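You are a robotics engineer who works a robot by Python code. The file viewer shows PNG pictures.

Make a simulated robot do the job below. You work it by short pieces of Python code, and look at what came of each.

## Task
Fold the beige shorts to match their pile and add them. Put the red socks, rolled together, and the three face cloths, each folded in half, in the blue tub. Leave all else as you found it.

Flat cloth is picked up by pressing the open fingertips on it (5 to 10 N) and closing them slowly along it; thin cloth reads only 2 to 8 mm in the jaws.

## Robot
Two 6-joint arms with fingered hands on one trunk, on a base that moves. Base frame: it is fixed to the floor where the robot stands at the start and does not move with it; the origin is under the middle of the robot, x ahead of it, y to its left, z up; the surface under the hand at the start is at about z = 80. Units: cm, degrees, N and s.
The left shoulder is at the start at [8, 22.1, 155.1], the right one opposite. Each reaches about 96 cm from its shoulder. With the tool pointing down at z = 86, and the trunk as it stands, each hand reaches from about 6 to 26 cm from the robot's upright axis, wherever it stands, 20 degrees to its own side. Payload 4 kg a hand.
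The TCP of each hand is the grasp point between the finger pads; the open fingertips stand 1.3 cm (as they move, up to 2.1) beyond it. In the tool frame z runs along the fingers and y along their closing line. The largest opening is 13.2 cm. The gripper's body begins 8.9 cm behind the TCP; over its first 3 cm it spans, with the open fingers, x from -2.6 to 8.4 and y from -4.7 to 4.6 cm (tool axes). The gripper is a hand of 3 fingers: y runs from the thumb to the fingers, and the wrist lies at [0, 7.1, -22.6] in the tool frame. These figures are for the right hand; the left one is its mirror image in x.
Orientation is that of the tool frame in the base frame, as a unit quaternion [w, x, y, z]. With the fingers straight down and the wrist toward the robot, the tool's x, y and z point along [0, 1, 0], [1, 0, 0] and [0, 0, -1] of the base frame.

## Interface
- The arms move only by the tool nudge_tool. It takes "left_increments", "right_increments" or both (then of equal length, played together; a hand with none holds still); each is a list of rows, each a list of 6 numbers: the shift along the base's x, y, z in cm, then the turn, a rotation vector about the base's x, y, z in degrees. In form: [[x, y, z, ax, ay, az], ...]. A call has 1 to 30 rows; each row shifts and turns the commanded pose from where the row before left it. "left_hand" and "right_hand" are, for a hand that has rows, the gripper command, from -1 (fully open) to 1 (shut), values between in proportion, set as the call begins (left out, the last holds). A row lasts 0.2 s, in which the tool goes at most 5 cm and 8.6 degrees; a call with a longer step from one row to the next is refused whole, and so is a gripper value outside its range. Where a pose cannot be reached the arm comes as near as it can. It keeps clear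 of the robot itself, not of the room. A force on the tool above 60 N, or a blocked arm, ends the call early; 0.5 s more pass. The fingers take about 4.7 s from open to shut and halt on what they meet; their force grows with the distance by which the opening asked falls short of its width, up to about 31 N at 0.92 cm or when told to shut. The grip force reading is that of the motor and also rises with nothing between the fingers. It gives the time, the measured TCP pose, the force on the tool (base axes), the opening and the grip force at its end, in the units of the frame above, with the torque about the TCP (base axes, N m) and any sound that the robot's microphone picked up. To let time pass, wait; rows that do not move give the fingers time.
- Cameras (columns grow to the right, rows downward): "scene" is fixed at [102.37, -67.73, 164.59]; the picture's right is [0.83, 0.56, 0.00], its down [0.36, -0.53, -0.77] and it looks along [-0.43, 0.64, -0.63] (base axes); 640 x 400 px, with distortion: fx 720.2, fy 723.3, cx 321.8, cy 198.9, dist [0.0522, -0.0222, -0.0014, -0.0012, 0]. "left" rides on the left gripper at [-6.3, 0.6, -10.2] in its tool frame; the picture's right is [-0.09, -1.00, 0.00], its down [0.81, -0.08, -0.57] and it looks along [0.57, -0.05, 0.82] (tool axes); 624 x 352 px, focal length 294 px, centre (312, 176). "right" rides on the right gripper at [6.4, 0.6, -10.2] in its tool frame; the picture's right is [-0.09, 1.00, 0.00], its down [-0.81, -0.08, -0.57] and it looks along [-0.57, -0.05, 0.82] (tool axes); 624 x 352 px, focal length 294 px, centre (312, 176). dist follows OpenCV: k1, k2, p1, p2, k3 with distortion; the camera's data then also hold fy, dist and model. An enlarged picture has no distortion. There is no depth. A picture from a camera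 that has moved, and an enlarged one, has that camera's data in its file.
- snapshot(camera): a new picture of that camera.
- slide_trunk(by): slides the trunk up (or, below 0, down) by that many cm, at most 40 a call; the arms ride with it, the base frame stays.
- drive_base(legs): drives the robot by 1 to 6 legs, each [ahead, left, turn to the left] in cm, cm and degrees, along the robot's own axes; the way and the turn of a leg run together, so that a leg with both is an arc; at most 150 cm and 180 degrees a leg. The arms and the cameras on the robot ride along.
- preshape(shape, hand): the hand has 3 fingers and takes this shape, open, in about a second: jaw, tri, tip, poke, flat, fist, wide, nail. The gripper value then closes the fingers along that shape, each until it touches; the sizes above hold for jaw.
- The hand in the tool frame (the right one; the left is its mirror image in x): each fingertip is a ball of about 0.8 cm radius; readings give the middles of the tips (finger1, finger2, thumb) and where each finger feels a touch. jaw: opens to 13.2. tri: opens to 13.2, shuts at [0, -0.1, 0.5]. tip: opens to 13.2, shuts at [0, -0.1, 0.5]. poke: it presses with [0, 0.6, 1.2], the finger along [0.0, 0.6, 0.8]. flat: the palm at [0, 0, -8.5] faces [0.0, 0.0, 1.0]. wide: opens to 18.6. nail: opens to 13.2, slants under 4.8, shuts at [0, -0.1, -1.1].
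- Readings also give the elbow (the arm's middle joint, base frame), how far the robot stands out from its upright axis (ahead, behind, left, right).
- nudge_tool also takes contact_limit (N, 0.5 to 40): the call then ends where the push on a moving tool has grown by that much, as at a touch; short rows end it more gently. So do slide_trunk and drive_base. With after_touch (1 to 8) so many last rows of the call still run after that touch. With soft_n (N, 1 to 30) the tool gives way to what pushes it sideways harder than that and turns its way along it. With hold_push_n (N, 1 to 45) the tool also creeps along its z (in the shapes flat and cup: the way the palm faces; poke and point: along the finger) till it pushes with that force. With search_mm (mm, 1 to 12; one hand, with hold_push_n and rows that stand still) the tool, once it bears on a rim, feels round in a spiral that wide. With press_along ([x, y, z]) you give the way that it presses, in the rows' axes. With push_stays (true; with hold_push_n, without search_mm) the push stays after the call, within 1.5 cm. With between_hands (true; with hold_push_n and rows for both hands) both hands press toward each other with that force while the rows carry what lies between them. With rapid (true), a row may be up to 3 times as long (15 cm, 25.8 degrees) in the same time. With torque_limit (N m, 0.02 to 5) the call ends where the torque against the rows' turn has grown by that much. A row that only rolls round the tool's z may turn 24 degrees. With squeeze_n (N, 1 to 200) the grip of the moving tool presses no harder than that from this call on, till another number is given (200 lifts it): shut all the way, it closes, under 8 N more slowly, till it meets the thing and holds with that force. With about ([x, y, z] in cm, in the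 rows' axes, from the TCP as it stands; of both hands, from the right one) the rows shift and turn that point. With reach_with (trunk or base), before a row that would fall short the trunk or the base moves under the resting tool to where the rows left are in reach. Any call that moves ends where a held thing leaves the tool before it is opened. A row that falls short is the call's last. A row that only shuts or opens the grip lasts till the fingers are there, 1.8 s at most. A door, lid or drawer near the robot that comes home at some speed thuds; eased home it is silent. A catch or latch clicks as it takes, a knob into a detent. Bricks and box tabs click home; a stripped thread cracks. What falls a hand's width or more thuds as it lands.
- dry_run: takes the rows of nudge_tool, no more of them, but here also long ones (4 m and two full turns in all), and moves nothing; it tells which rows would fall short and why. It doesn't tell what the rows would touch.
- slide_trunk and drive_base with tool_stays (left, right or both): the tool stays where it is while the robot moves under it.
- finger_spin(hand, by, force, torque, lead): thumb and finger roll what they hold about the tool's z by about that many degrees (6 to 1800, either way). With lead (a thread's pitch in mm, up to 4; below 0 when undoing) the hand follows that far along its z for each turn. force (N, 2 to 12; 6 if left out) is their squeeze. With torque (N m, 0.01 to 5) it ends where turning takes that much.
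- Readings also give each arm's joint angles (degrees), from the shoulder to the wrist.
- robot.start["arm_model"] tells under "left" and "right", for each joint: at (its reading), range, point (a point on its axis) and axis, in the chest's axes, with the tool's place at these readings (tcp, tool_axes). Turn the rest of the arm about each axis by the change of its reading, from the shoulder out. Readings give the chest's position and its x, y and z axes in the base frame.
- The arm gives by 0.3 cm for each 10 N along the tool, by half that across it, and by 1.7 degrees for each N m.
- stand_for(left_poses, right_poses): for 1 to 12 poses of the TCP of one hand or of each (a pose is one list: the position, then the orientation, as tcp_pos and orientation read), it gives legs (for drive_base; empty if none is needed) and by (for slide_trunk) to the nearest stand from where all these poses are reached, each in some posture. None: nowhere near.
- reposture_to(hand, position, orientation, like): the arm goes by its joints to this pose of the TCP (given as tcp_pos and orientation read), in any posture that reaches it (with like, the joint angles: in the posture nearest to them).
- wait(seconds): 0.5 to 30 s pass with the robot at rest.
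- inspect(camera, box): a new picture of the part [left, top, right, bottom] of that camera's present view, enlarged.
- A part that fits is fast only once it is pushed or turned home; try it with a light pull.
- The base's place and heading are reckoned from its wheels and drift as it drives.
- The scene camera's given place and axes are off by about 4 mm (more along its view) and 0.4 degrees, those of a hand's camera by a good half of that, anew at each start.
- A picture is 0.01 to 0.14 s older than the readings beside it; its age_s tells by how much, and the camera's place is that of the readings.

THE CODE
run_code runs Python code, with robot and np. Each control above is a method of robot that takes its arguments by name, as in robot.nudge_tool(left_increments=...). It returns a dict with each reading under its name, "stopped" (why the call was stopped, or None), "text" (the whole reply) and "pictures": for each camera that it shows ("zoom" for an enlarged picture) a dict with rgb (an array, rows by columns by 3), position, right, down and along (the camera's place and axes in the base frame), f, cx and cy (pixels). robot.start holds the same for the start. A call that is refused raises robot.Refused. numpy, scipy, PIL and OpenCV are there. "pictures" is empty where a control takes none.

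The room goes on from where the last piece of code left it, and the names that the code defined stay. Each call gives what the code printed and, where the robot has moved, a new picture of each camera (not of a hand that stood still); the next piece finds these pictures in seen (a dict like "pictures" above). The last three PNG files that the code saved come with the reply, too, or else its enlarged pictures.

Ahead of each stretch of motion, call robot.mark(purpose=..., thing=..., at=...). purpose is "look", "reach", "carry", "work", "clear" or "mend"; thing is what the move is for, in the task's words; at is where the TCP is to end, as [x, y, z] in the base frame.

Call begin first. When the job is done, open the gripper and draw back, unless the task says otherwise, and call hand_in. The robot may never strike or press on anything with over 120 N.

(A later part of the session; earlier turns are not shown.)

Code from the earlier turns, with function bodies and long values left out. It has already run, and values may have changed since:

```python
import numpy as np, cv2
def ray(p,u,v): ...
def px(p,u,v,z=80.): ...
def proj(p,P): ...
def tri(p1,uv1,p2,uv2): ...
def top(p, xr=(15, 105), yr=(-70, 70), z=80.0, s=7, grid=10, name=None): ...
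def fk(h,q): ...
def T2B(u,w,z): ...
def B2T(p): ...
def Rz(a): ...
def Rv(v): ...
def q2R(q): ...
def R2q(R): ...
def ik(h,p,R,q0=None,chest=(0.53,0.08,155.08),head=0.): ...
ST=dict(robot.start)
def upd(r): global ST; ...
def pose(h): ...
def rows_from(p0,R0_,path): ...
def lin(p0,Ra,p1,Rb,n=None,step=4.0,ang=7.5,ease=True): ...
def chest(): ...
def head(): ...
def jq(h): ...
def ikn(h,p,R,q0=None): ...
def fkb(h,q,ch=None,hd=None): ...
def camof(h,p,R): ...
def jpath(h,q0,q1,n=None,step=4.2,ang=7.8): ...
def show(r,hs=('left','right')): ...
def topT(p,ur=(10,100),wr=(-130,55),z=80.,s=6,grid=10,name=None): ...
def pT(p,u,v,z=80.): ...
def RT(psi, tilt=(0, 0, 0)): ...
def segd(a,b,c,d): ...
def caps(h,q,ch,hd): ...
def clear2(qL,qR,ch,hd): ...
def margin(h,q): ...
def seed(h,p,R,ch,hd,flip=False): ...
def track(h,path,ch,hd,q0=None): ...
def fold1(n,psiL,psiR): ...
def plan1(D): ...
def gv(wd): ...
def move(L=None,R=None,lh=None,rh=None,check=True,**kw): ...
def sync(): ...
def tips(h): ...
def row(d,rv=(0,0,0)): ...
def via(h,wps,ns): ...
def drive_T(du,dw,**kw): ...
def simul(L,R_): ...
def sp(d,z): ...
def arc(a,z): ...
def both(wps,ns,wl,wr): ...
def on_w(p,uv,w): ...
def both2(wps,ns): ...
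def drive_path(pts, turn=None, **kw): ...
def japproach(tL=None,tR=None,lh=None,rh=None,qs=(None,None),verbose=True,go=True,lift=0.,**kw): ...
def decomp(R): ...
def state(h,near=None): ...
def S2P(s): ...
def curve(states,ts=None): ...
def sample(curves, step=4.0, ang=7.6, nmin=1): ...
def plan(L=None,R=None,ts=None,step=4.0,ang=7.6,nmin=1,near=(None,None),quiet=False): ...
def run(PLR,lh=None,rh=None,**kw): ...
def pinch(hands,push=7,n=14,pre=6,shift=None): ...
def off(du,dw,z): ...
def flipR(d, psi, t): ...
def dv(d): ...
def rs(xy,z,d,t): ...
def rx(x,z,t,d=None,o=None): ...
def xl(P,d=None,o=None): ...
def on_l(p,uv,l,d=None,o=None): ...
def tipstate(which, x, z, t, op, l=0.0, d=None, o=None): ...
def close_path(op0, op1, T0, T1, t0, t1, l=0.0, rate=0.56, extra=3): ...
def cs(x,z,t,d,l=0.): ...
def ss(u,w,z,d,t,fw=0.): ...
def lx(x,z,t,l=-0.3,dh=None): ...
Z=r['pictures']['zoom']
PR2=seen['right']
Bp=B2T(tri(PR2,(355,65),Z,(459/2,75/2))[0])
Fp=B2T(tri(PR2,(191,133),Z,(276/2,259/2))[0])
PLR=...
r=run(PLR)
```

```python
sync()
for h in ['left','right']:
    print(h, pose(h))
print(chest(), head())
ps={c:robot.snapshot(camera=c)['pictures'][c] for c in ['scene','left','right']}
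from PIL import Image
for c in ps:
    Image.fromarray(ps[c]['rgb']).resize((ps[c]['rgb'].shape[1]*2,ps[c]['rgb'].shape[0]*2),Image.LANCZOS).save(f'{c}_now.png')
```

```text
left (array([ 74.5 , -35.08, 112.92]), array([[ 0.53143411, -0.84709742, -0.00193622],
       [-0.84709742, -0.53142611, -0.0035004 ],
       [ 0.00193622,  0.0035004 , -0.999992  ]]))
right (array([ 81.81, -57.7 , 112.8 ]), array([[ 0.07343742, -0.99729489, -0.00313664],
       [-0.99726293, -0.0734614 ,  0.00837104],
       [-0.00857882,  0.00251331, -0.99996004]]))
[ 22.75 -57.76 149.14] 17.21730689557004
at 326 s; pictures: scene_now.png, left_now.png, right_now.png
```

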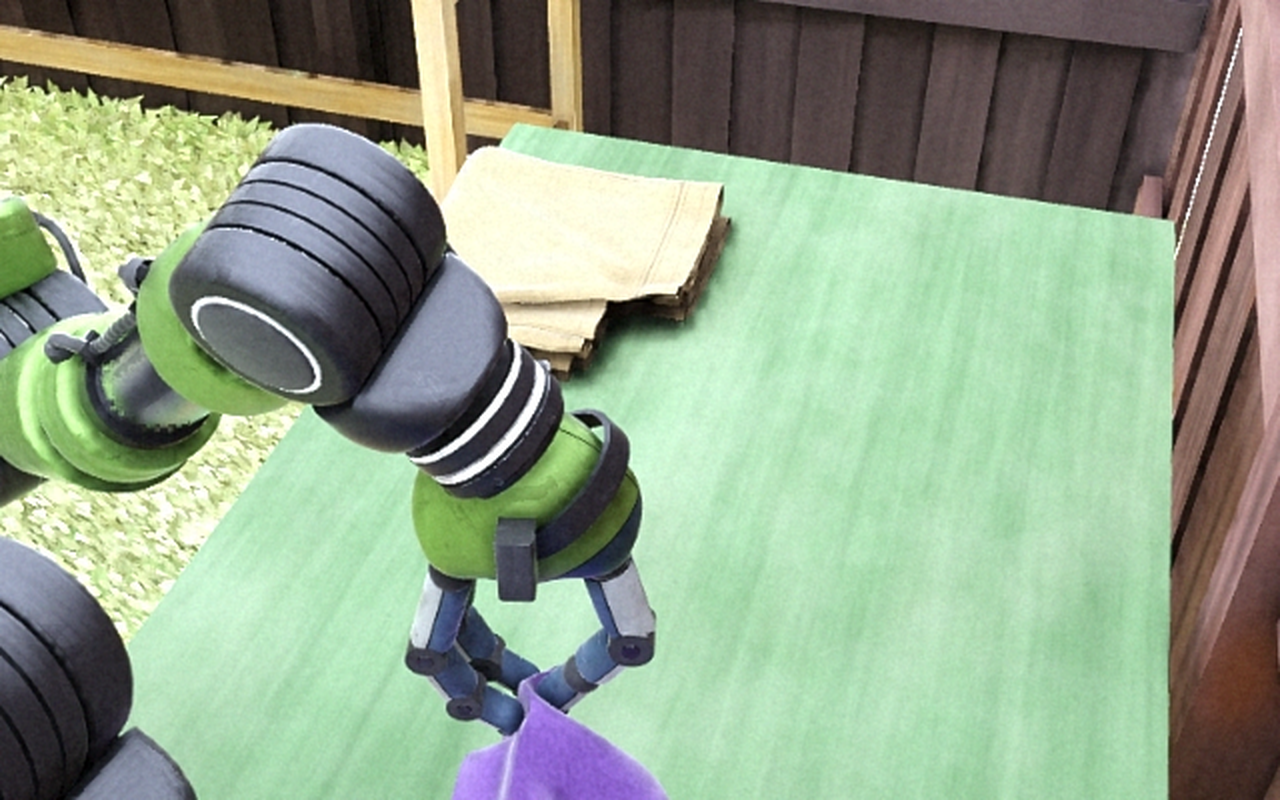

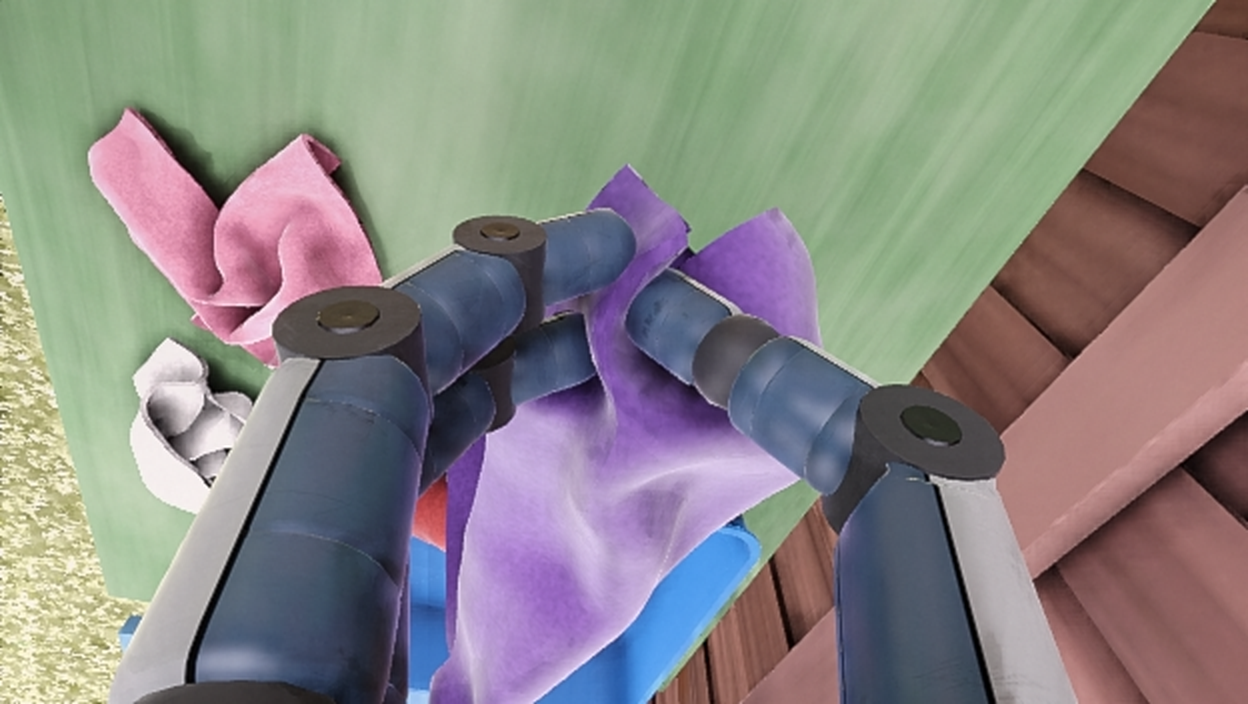

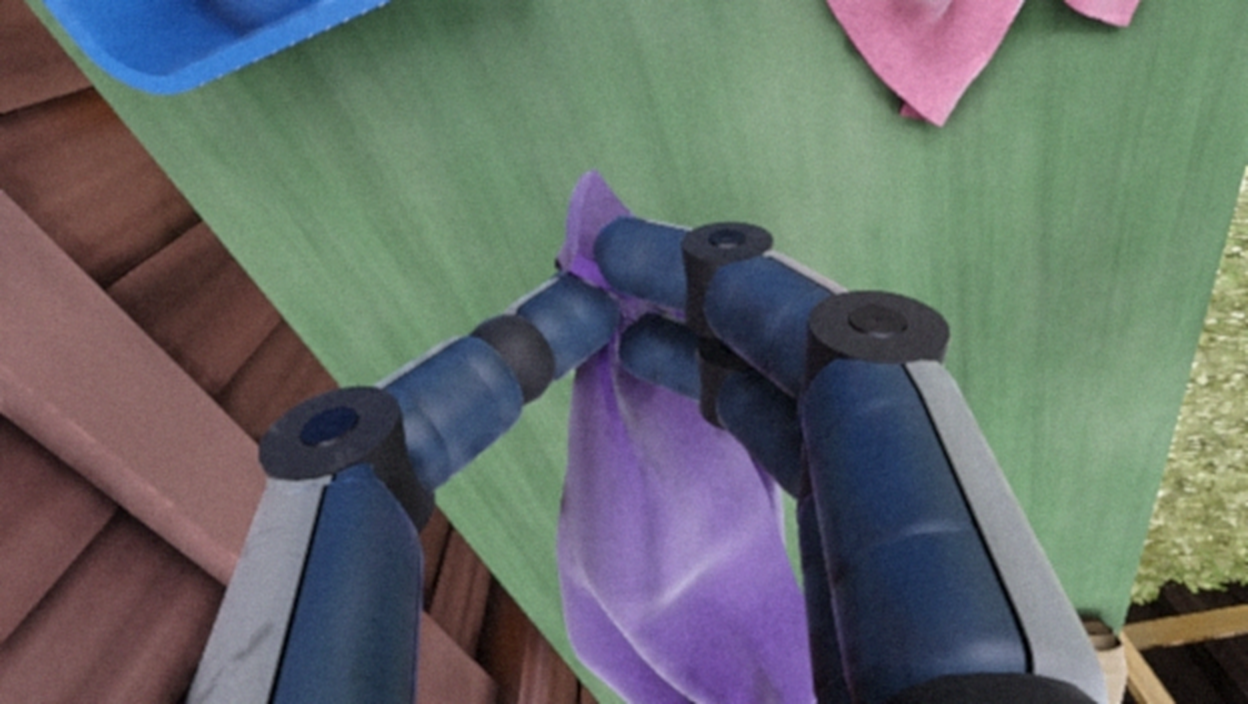

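```python
z1=robot.inspect(camera='left',box=[180,60,480,352])['pictures']['zoom']
z2=robot.inspect(camera='right',box=[220,60,480,352])['pictures']['zoom']
z3=robot.inspect(camera='scene',box=[190,310,370,400])['pictures']['zoom']
for n,z in zip(['a','b','c'],[z1,z2,z3]):
    Image.fromarray(z['rgb']).save(n+'.png'); print(z['rgb'].shape)
# project reference vertical planes
for c in ['left','right','scene']:
    p=ps[c]
    print(c,B2T(np.array(p['position'])).round(1))
    for nm,P in [('Ltcp',T2B(60,-56.4,112.9)),('Rtcp',T2B(60,-80.2,112.8)),('mid',T2B(60,-68.3,112)),('Lbot',T2B(60,-54,85)),('Rbot',T2B(60,-82.5,85)),('midbot',T2B(60,-68.3,85))]:
        print('  ',nm,(proj(p,P)*2).round(0))
```

```text
(352, 624, 3)
(352, 624, 3)
(397, 640, 3)
left [ 57.9 -50.3 123.1]
   Ltcp [622. 321.]
   Rtcp [439. 765.]
   mid [503. 596.]
   Lbot [639.  26.]
   Rbot [521. 392.]
   midbot [569. 244.]
right [ 58.  -86.2 123. ]
   Ltcp [811. 768.]
   Rtcp [628. 317.]
   mid [747. 597.]
   Lbot [728. 391.]
   Rbot [611.  23.]
   midbot [681. 241.]
scene [ 76.4 -96.  164.6]
   Ltcp [538. 681.]
   Rtcp [ 297. 1235.]
   mid [439. 925.]
   Lbot [573. 960.]
   Rbot [ 366. 1559.]
   midbot [ 484. 1216.]
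at 326 s; pictures: a.png, b.png, c.png
```

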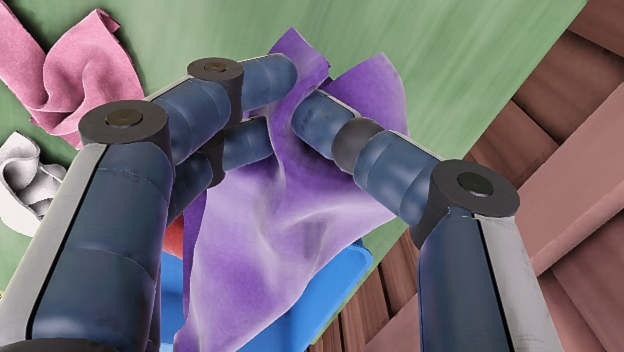

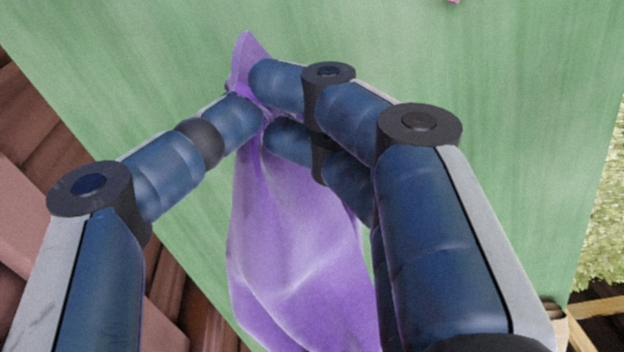

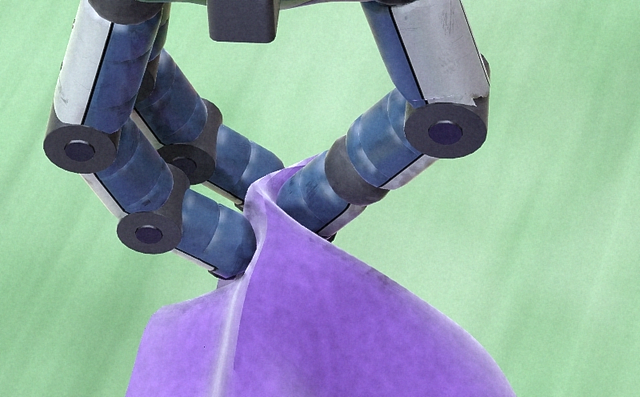

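```python
import cv2
def epi(pa,uv,pb,im,s=2,col=(255,255,0),lab=''):
    o,d=ray(pa,uv[0]/s,uv[1]/s)
    for t in np.arange(6,50,1.0):
        P=o+t*d/np.linalg.norm(d)
        q=proj(pb,P)*s
        if np.all(np.isfinite(q)):
            cv2.circle(im,(int(q[0]),int(q[1])),2,col,-1)
            if int(t)%5==0: cv2.putText(im,lab+'%d'%P[2],(int(q[0])+3,int(q[1])),0,0.4,col,1)
imR=np.array(Image.open('right_now.png')).copy(); imS=np.array(Image.open('scene_now.png')).copy()
imL=np.array(Image.open('left_now.png')).copy()
pts={'A':(775,210),'B':(815,478),'C':(585,500),'D':(483,440),'E':(660,580),'F':(445,655)}
cols=[(255,255,0),(255,0,0),(0,255,255),(255,255,255),(0,255,0),(255,128,0)]
for (k,uv),c in zip(pts.items(),cols):
    epi(ps['left'],uv,ps['right'],imR,col=c,lab=k); epi(ps['left'],uv,ps['scene'],imS,col=c,lab=k)
    cv2.circle(imL,uv,4,c,-1);cv2.putText(imL,k,(uv[0]+5,uv[1]),0,0.6,c,2)
    print(k,[pT(ps['left'],uv[0]/2,uv[1]/2,z).tolist() for z in (110,105,100,95,90,85)])
Image.fromarray(imR).save('a.png');Image.fromarray(imS[500:,300:900]).resize((1200,600)).save('b.png');Image.fromarray(imL).save('c.png')
```

```text
A [[62.9, -54.1, 110.0], [64.8, -55.5, 105.0], [66.7, -56.9, 100.0], [68.6, -58.4, 95.0], [70.5, -59.8, 90.0], [72.5, -61.2, 85.0]]
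B [[68.4, -61.7, 110.0], [72.4, -66.0, 105.0], [76.3, -70.4, 100.0], [80.3, -74.7, 95.0], [84.3, -79.1, 90.0], [88.3, -83.4, 85.0]]
C [[61.7, -65.2, 110.0], [63.2, -70.8, 105.0], [64.6, -76.5, 100.0], [66.0, -82.2, 95.0], [67.5, -87.8, 90.0], [68.9, -93.5, 85.0]]
D [[58.0, -63.6, 110.0], [58.0, -68.7, 105.0], [58.0, -73.7, 100.0], [58.0, -78.8, 95.0], [58.0, -83.9, 90.0], [58.1, -89.0, 85.0]]
E [[65.7, -68.5, 110.0], [68.7, -75.4, 105.0], [71.6, -82.4, 100.0], [74.6, -89.3, 95.0], [77.5, -96.3, 90.0], [80.5, -103.2, 85.0]]
F [[59.0, -76.7, 110.0], [59.4, -86.7, 105.0], [59.8, -96.8, 100.0], [60.1, -106.8, 95.0], [60.5, -116.9, 90.0], [60.9, -126.9, 85.0]]
at 326 s; pictures: a.png, b.png, c.png
```

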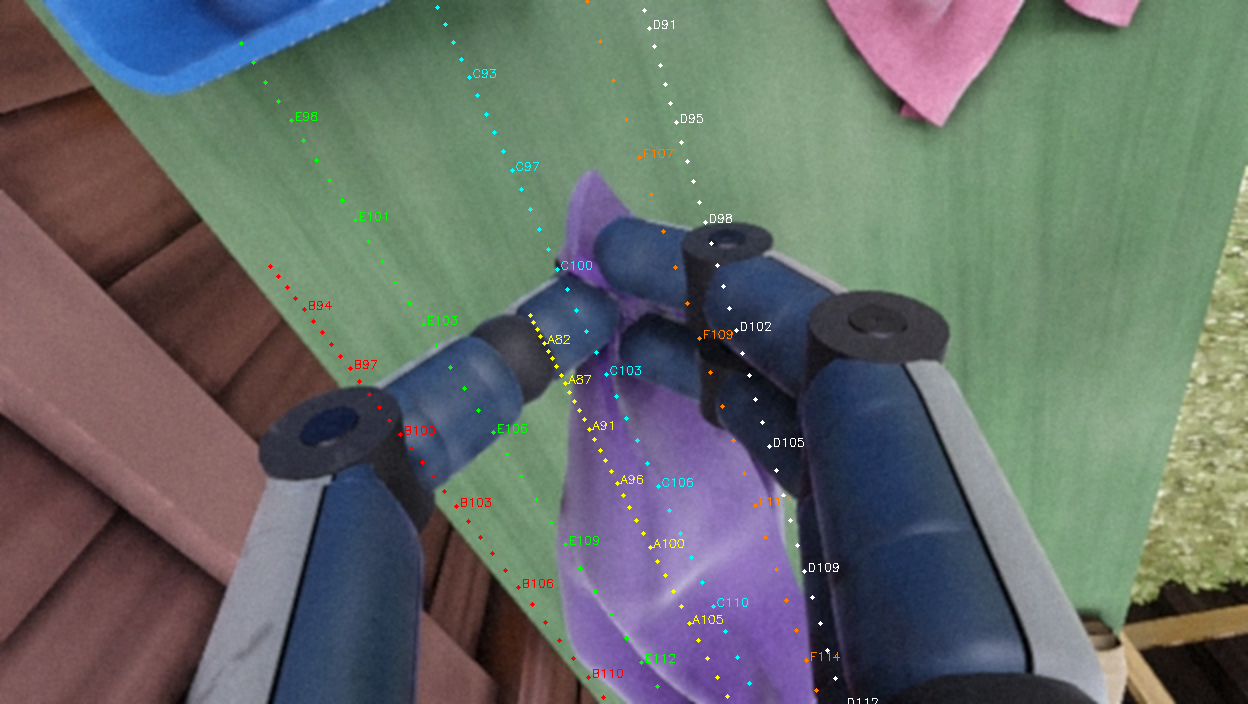

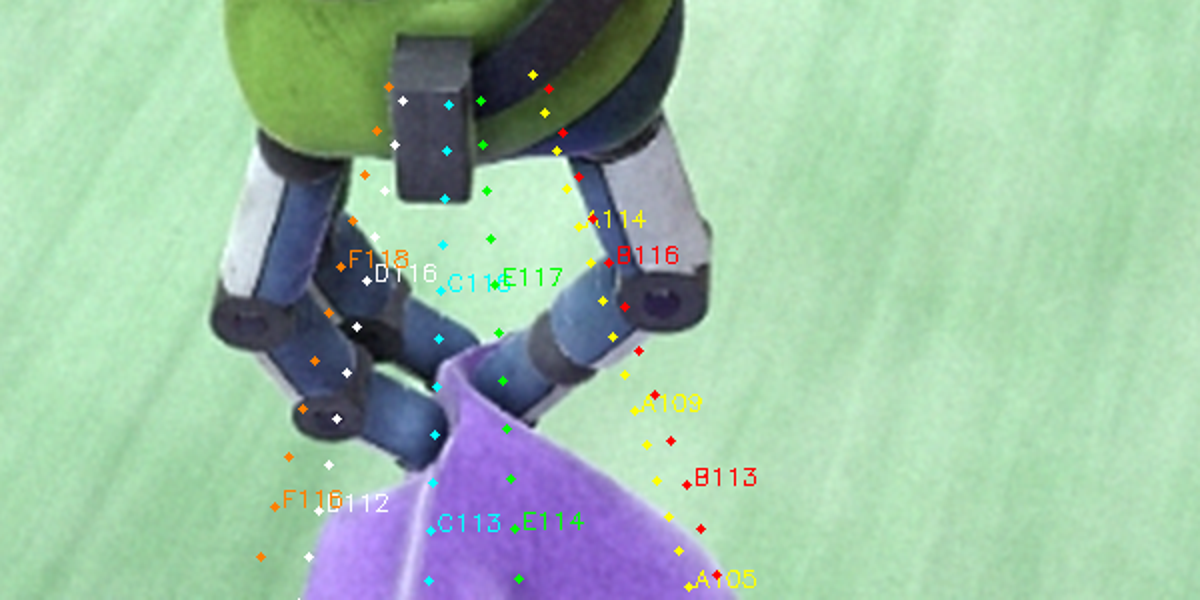

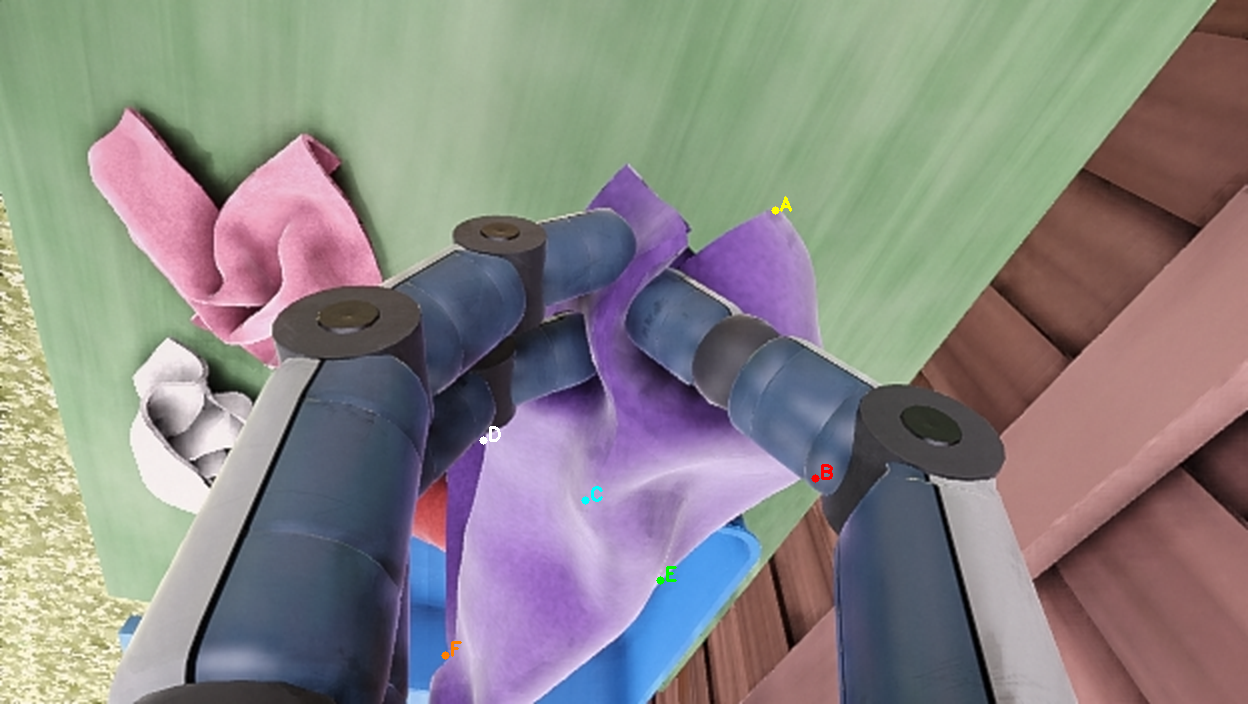

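```python
print(jq('left'),jq('right'))
for psiL in (-160,-156):
    P=plan(L=[(46,-44,112,-162),(39,-38.5,109,psiL),(50,-38.5,103,psiL),(62,-38.5,96,psiL),(72,-38.5,91,psiL)],
           R=[(46,-67.8,112,170),(39,-62.4,109,174),(50,-62.4,103,174),(62,-62.4,96,174),(72,-62.4,91,174)])
print(robot.start['arm_model']['left'] if 'arm_model' in robot.start else '')
for u in (30,40,50,60,70,80):
    print(u,[ (w,proj(ps['scene'],T2B(u,w,80)).round(0).tolist()) for w in (-30,-40,-50)])
```

```text
[ -22.9   21.1    0.   111.   -23.3  -97.8 -152.6] [  -8.3   17.3    0.   116.7  -13.2  -95.7 -164.4]
left rows 17 err 0.54 at 6 margin 0 end [-0.0, 25.0, 0.0, 65.0, -17.0, -54.0, -154.0] elbow zmin 112 wrist zmin 114 maxdq 12.0
right rows 17 err 0.0 at 6 margin 10 end [-23.0, 35.0, 0.0, 48.0, -24.0, -50.0, -142.0] elbow zmin 112 wrist zmin 114 maxdq 15.0
clr [9, 8, 8, 8, 8, 9, 9, 9, 9, 9, 9, 9, 9, 9, 9, 9, 9] 9
left rows 17 err 0.41 at 6 margin 0 end [-1.0, 26.0, 0.0, 65.0, -20.0, -55.0, -148.0] elbow zmin 112 wrist zmin 114 maxdq 13.0
right rows 17 err 0.0 at 6 margin 10 end [-23.0, 35.0, 0.0, 48.0, -24.0, -50.0, -142.0] elbow zmin 112 wrist zmin 114 maxdq 15.0
clr [9, 9, 8, 8, 8, 8, 8, 8, 8, 8, 8, 8, 8, 8, 8, 8, 8] 8
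{'at': [8.95, 42.78, 0.0, 29.97, -6.18, -112.15, -9.22], 'range': [[-107.0, 107.0], [-66.0, 124.0], [0.0, 0.0], [2.0, 147.0], [-164.0, 164.0], [-115.0, 115.0], [-172.0, 172.0]], 'point': [[7.43, 22.0, 10.41], [7.47, 22.01, 0.05], [15.04, 23.2, -8.18], [35.46, 26.42, -24.8], [44.7, 27.87, -31.64], [66.66, 31.33, -38.46], [62.19, 31.33, -43.85]], 'axis': [[-0.0034, -0.0005, 1.0], [0.1556, -0.9878, 0.0001], [0.0, 0.0, 0.0], [0.1556, -0.9878, 0.0001], [-0.9444, -0.1487, 0.2933], [0.1235, -0.987, -0.1028], [0.6383, -0.0003, 0.7697]], 'slides': [False, False, False, False, False, False, False], 'tcp': [59.72, 31.34, -61.06], 'tool_axes': [[-0.0002, 1.0, 0.0006], [1.0, 0.0002, 0.0058], [0.0058, 0.0006, -1.0]]}
30 [(-30, [153.0, 308.0]), (-40, [121.0, 358.0]), (-50, [85.0, 416.0])]
40 [(-30, [212.0, 321.0]), (-40, [185.0, 373.0]), (-50, [153.0, 434.0])]
50 [(-30, [274.0, 335.0]), (-40, [251.0, 390.0]), (-50, [224.0, 453.0])]
60 [(-30, [339.0, 350.0]), (-40, [320.0, 407.0]), (-50, [298.0, 473.0])]
70 [(-30, [406.0, 366.0]), (-40, [392.0, 425.0]), (-50, [375.0, 494.0])]
80 [(-30, [476.0, 382.0]), (-40, [467.0, 444.0]), (-50, [457.0, 516.0])]
at 326 s; pictures: none, as the robot has not moved
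```

```python
P=plan(L=[(49,-45,111.5,-162),(42,-38.5,107,-158),(52,-38.5,101,-158),(63,-38.5,95,-160),(73,-38.5,91,-160)],
       R=[(49,-68.8,111.5,170),(42,-62.5,107,174),(52,-62.5,101,174),(63,-62.5,95,174),(73,-62.5,91,172)],step=2.6)
robot.mark(purpose='work',thing='purple face cloth',at=T2B(73,-50.5,91).tolist())
r=run(P);show(r)
```

```text
left rows 24 err 0.0 at 0 margin 5 end [-0.0, 27.0, 0.0, 62.0, -17.0, -53.0, -153.0] elbow zmin 112 wrist zmin 114 maxdq 9.0
right rows 24 err 0.0 at 15 margin 9 end [-23.0, 38.0, 0.0, 44.0, -25.0, -49.0, -138.0] elbow zmin 112 wrist zmin 114 maxdq 12.0
clr [9, 8, 8, 8, 9, 9, 9, 9, 9, 9, 9, 9] 9
t 332.6 stopped: None
  left T [ 72.98 -38.48  91.  ] B [81.3, -14.04, 91.0] F [-0.1, 0.7, -1.0] w 0.8 g 30.9 q [-0.3, 26.4, 0.0, 64.2, -16.6, -53.5, -153.8]
  right T [ 73.03 -62.42  90.95] B [88.75, -36.8, 90.95] F [-0.2, -0.4, -0.4] w 0.0 g 30.9 q [-23.4, 36.8, 0.0, 46.6, -25.9, -50.3, -138.4]
  base [22.13, -58.01, 17.2] chest [22.79, -57.56, 149.14]
at 333 s; pictures: scene, right, left
```

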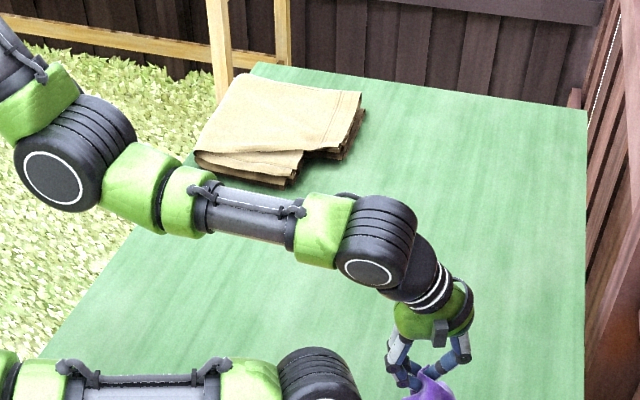

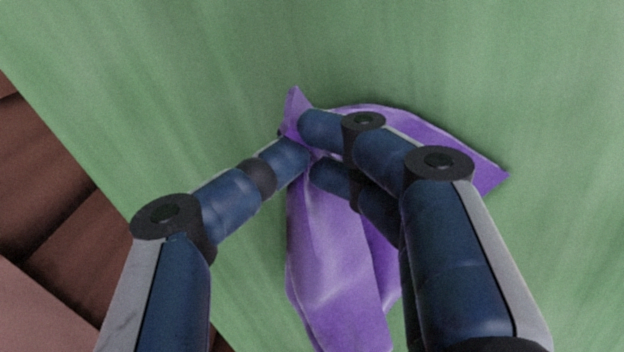

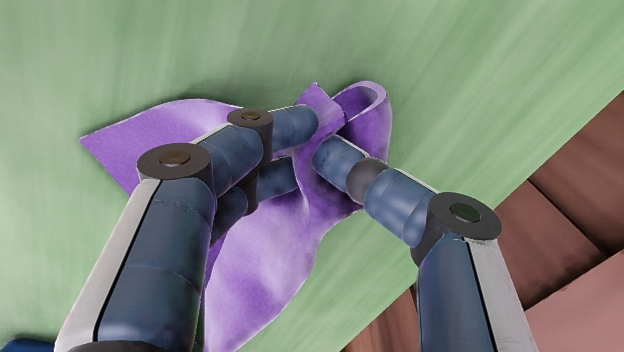

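```python
pl,pr=seen['left'],seen['right']
for uv in [(79,139),(130,195),(190,99),(240,106),(380,84),(360,100),(390,130)]: print('L',uv,pT(pl,*uv,80.3))
for uv in [(510,174),(480,200),(365,104),(330,110),(400,300)]: print('R',uv,pT(pr,*uv,80.3))
a=topT(pl,(40,95),(-75,-25),80.3,s=12,grid=5);b=topT(pr,(40,95),(-75,-25),80.3,s=12,grid=5)
Image.fromarray(np.hstack([a,b])).save('a.png')
Image.fromarray(pl['rgb']).resize((1248,704),Image.LANCZOS).save('b.png')
Image.fromarray(pr['rgb']).resize((1248,704),Image.LANCZOS).save('c.png')
```

```text
L (79, 139) [ 58.1 -50.6  80.3]
L (130, 195) [ 62.4 -54.9  80.3]
L (190, 99) [ 65.5 -43.5  80.3]
L (240, 106) [ 68.9 -42.5  80.3]
L (380, 84) [ 77.5 -36.7  80.3]
L (360, 100) [ 76.8 -38.3  80.3]
L (390, 130) [ 80.2 -39.4  80.3]
R (510, 174) [ 58.6 -50.7  80.3]
R (480, 200) [ 60.8 -48.3  80.3]
R (365, 104) [ 69.8 -59.9  80.3]
R (330, 110) [ 72.4 -60.   80.3]
R (400, 300) [ 69.  -34.1  80.3]
at 333 s; pictures: a.png, b.png, c.png
```

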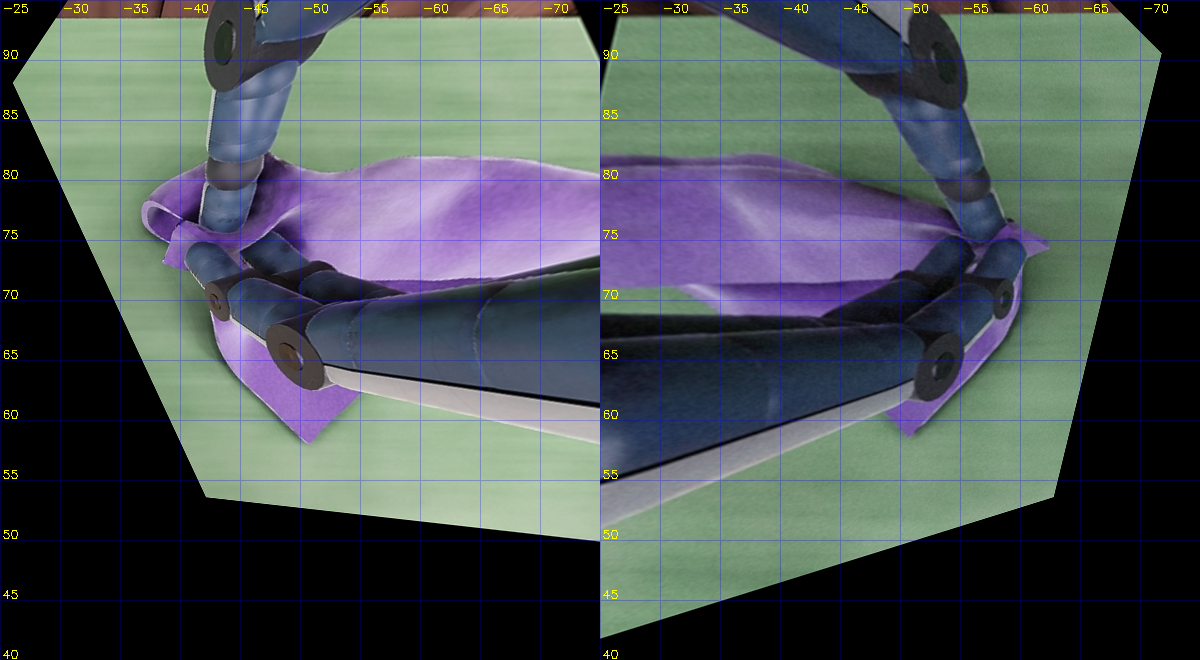

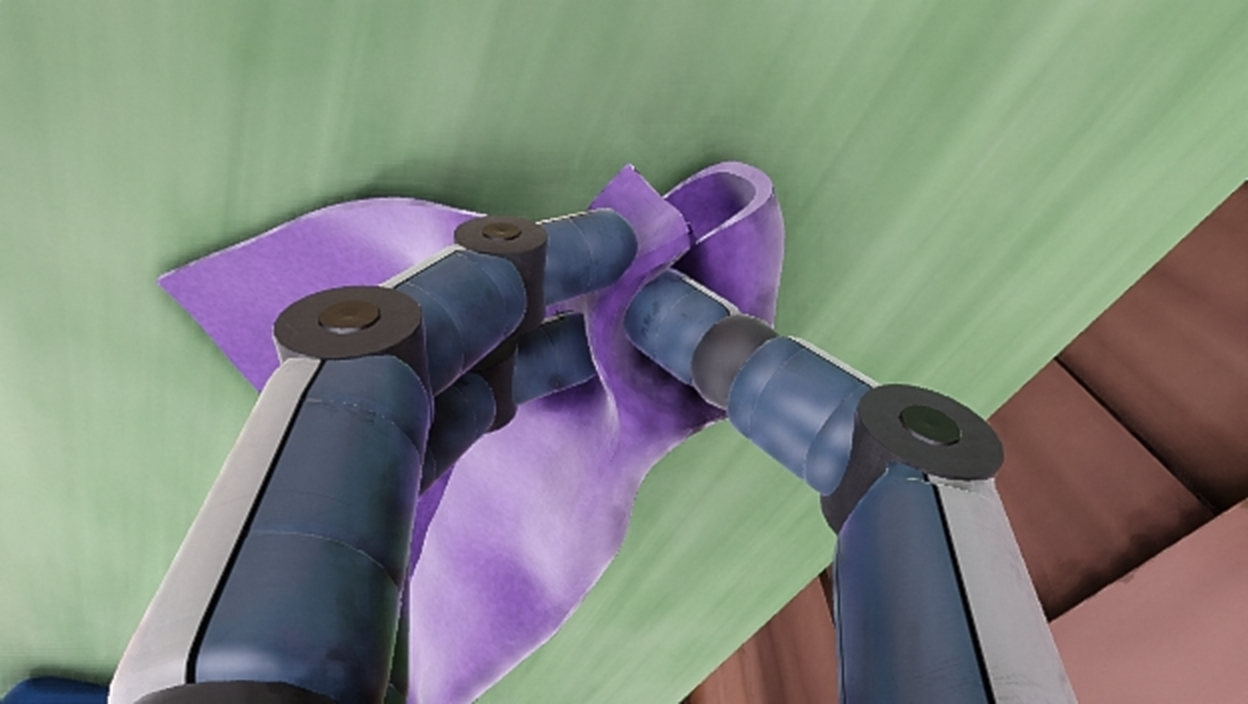

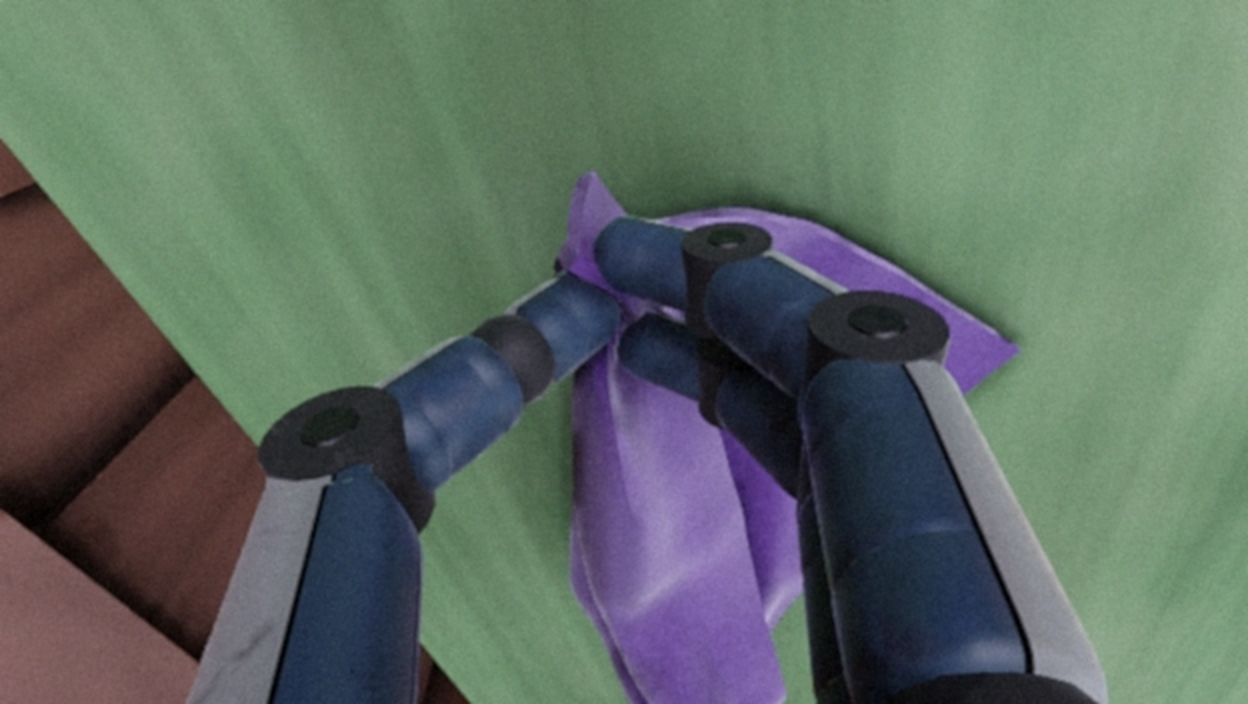

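```python
z1=robot.inspect(camera='left',box=[260,60,420,170])['pictures']['zoom']
z2=robot.inspect(camera='right',box=[300,200,460,352])['pictures']['zoom']
z3=robot.inspect(camera='scene',box=[375,340,471,400])['pictures']['zoom']
for n,z in zip(['a','b','c'],[z1,z2,z3]):
    Image.fromarray(z['rgb']).resize((z['rgb'].shape[1]*3//2,z['rgb'].shape[0]*3//2),Image.LANCZOS).save(n+'.png')
print(ST['left_fingertips'],ST['right_fingertips'])
print({k:v for k,v in ST.items() if 'touch' in k})
```

```text
[[-1.19, 0.65, 0.48], [1.17, 1.01, 0.17], [-0.06, -0.74, 0.26]] [[1.17, 0.4, 0.37], [-1.21, 0.62, 0.5], [-0.04, -0.78, 0.28]]
{}
at 333 s; pictures: a.png, b.png, c.png
```

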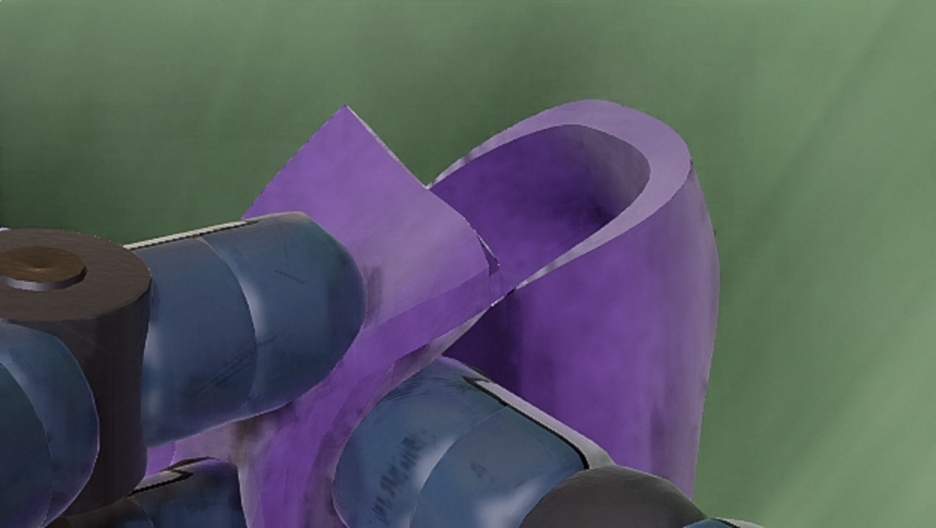

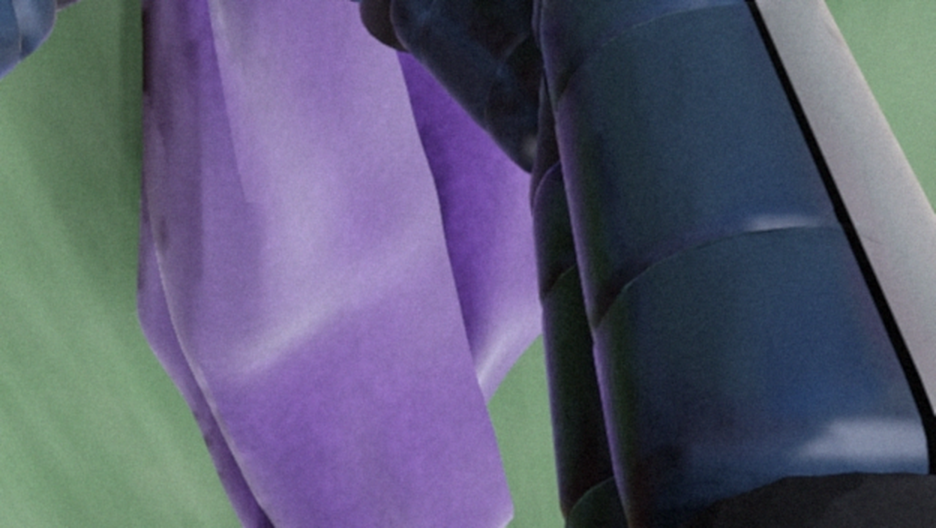

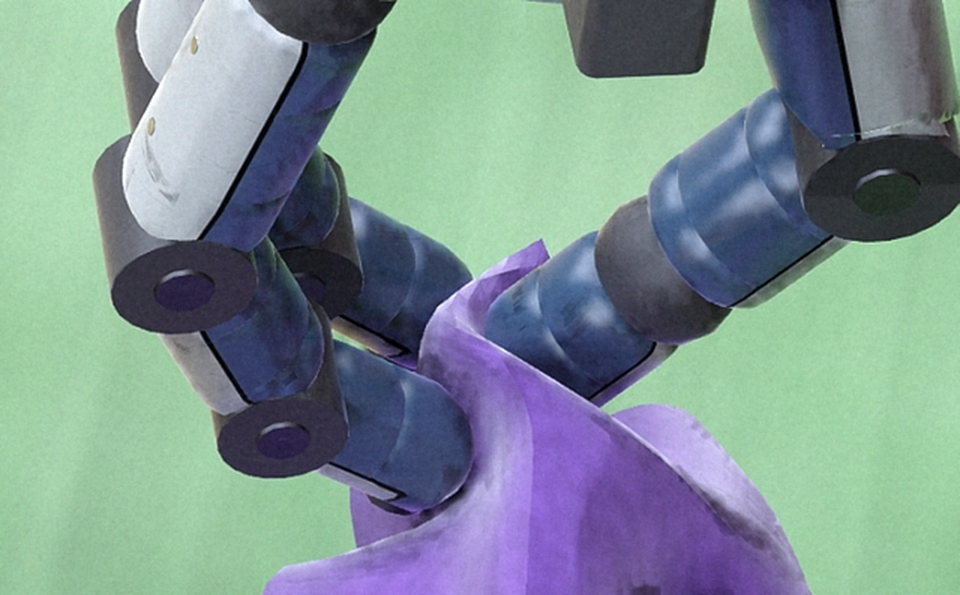

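```python
robot.mark(purpose='work',thing='purple face cloth',at=T2B(69,-17,91).tolist())
r=drive_T(-4,21);show(r)
```

```text
t 334.9 stopped: None
  left T [ 69.06 -17.66  90.98] B [71.14, 4.55, 90.98] F [0.1, 0.5, 0.1] w 0.8 g 30.9 q [-0.3, 26.3, 0.0, 64.2, -16.6, -53.5, -153.7]
  right T [ 69.15 -41.59  90.98] B [78.62, -18.19, 90.98] F [-0.2, -0.4, 0.4] w 0.0 g 31.1 q [-23.5, 36.8, 0.0, 46.6, -25.9, -50.4, -138.4]
  base [12.45, -39.49, 17.4] chest [12.69, -39.04, 149.14]
at 335 s; pictures: scene, right, left
```

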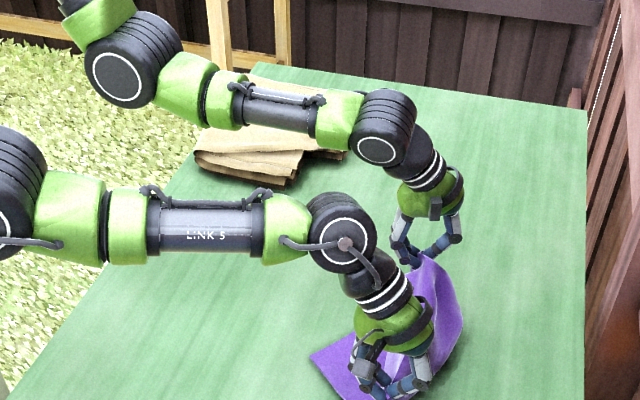

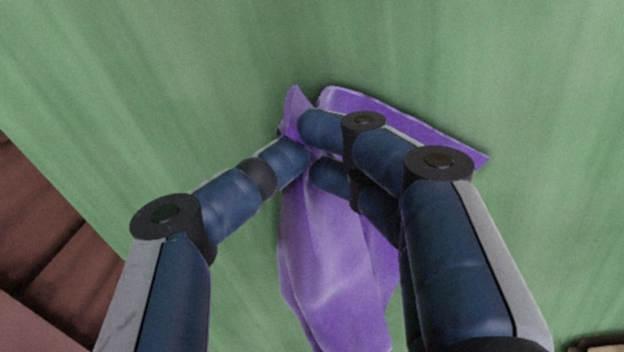

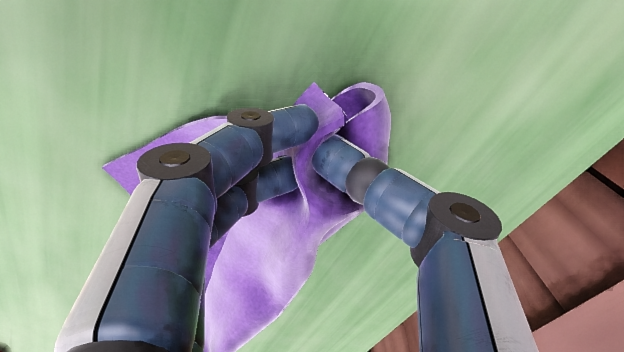

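```python
pl,pr,psn=seen['left'],seen['right'],seen['scene']
print(pT(pl,102,167,80.3),pT(pr,489,158,80.3),pT(psn,309,357,80.3))
z3=robot.inspect(camera='scene',box=[270,240,526,400])['pictures']['zoom']
Image.fromarray(z3['rgb']).resize((1280,800),Image.LANCZOS).save('a.png')
Image.fromarray(pl['rgb']).resize((1248,704),Image.LANCZOS).save('b.png')
Image.fromarray(pr['rgb']).resize((1248,704),Image.LANCZOS).save('c.png')
```

```text
[ 56.1 -32.   80.3] [ 56.5 -32.1  80.3] [ 56.2 -32.6  80.3]
at 335 s; pictures: a.png, b.png, c.png
```

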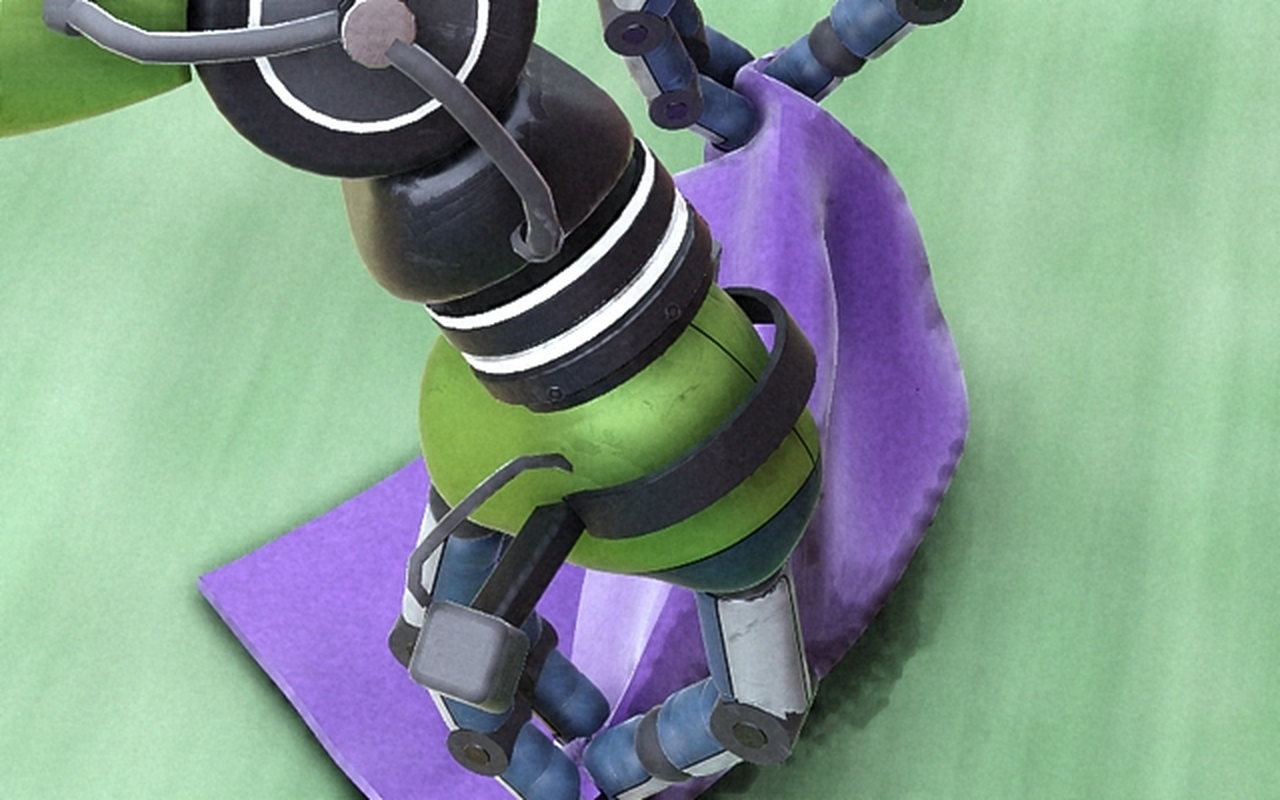

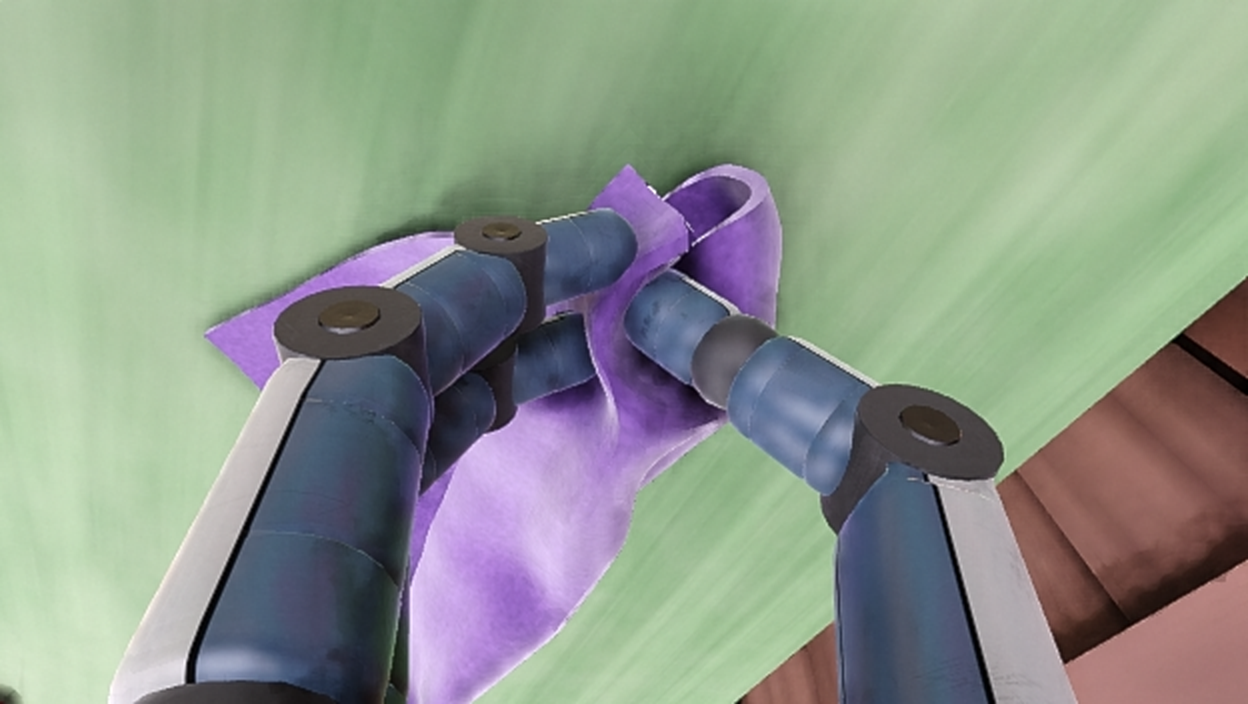

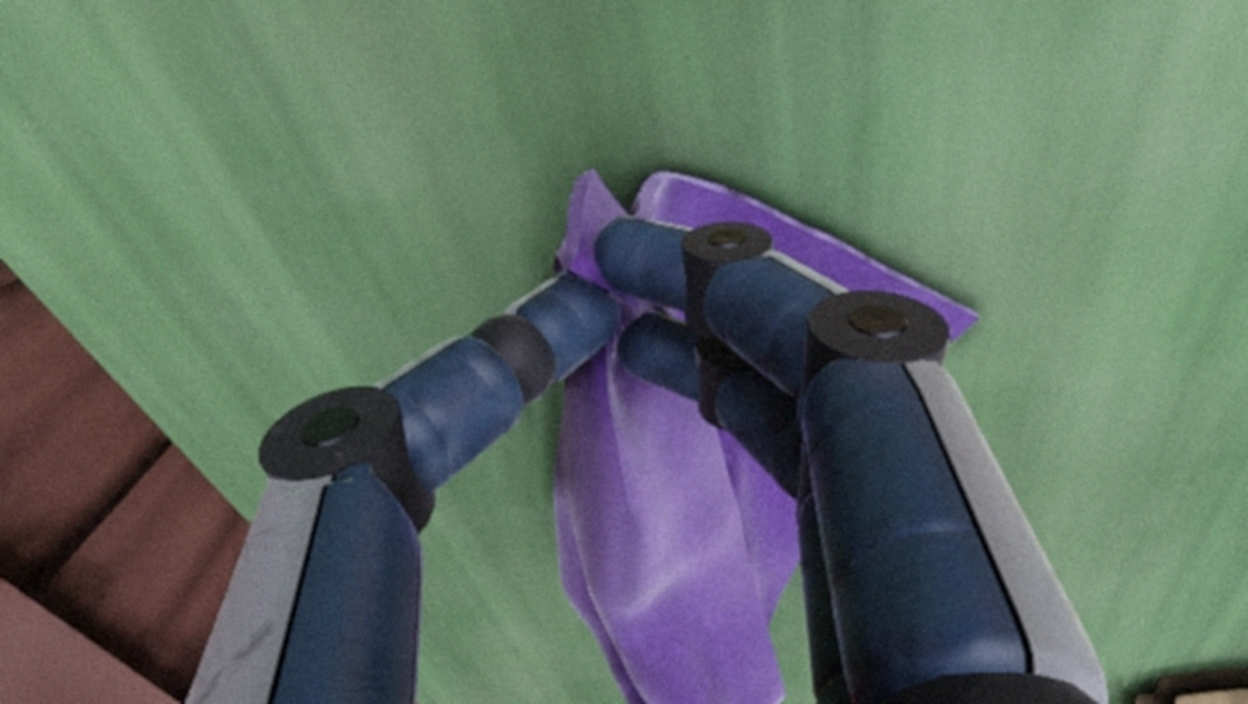

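```python
P=plan(L=[(64,-13,88.5,-160),(59,-10,85,-160)],R=[(64,-36.9,89.5,172),(59,-33.9,86.5,174)],step=1.6)
robot.mark(purpose='work',thing='purple face cloth',at=T2B(59,-33.9,86.5).tolist())
r=run(P);show(r)
```

```text
left rows 9 err 0.0 at 8 margin 7 end [9.0, 11.0, 0.0, 75.0, -10.0, -48.0, -165.0] elbow zmin 113 wrist zmin 108 maxdq 2.0
right rows 9 err 0.0 at 0 margin 35 end [-35.0, 27.0, 0.0, 55.0, -31.0, -53.0, -128.0] elbow zmin 118 wrist zmin 109 maxdq 2.0
clr [8, 8, 8, 9, 9, 9, 8, 8, 8] 8
t 337.6 stopped: None
  left T [ 59.02 -10.13  85.03] B [59.26, 8.6, 85.03] F [0.5, 0.0, 0.7] w 0.78 g 30.7 q [9.4, 10.8, 0.0, 76.7, -9.6, -48.3, -164.9]
  right T [ 59.03 -34.03  86.46] B [66.66, -14.12, 86.46] F [-0.1, 0.3, 0.4] w 0.0 g 30.8 q [-34.9, 26.8, 0.0, 55.7, -31.2, -54.0, -127.5]
  base [12.46, -39.5, 17.4] chest [12.68, -39.21, 149.14]
at 338 s; pictures: scene, right, left
```

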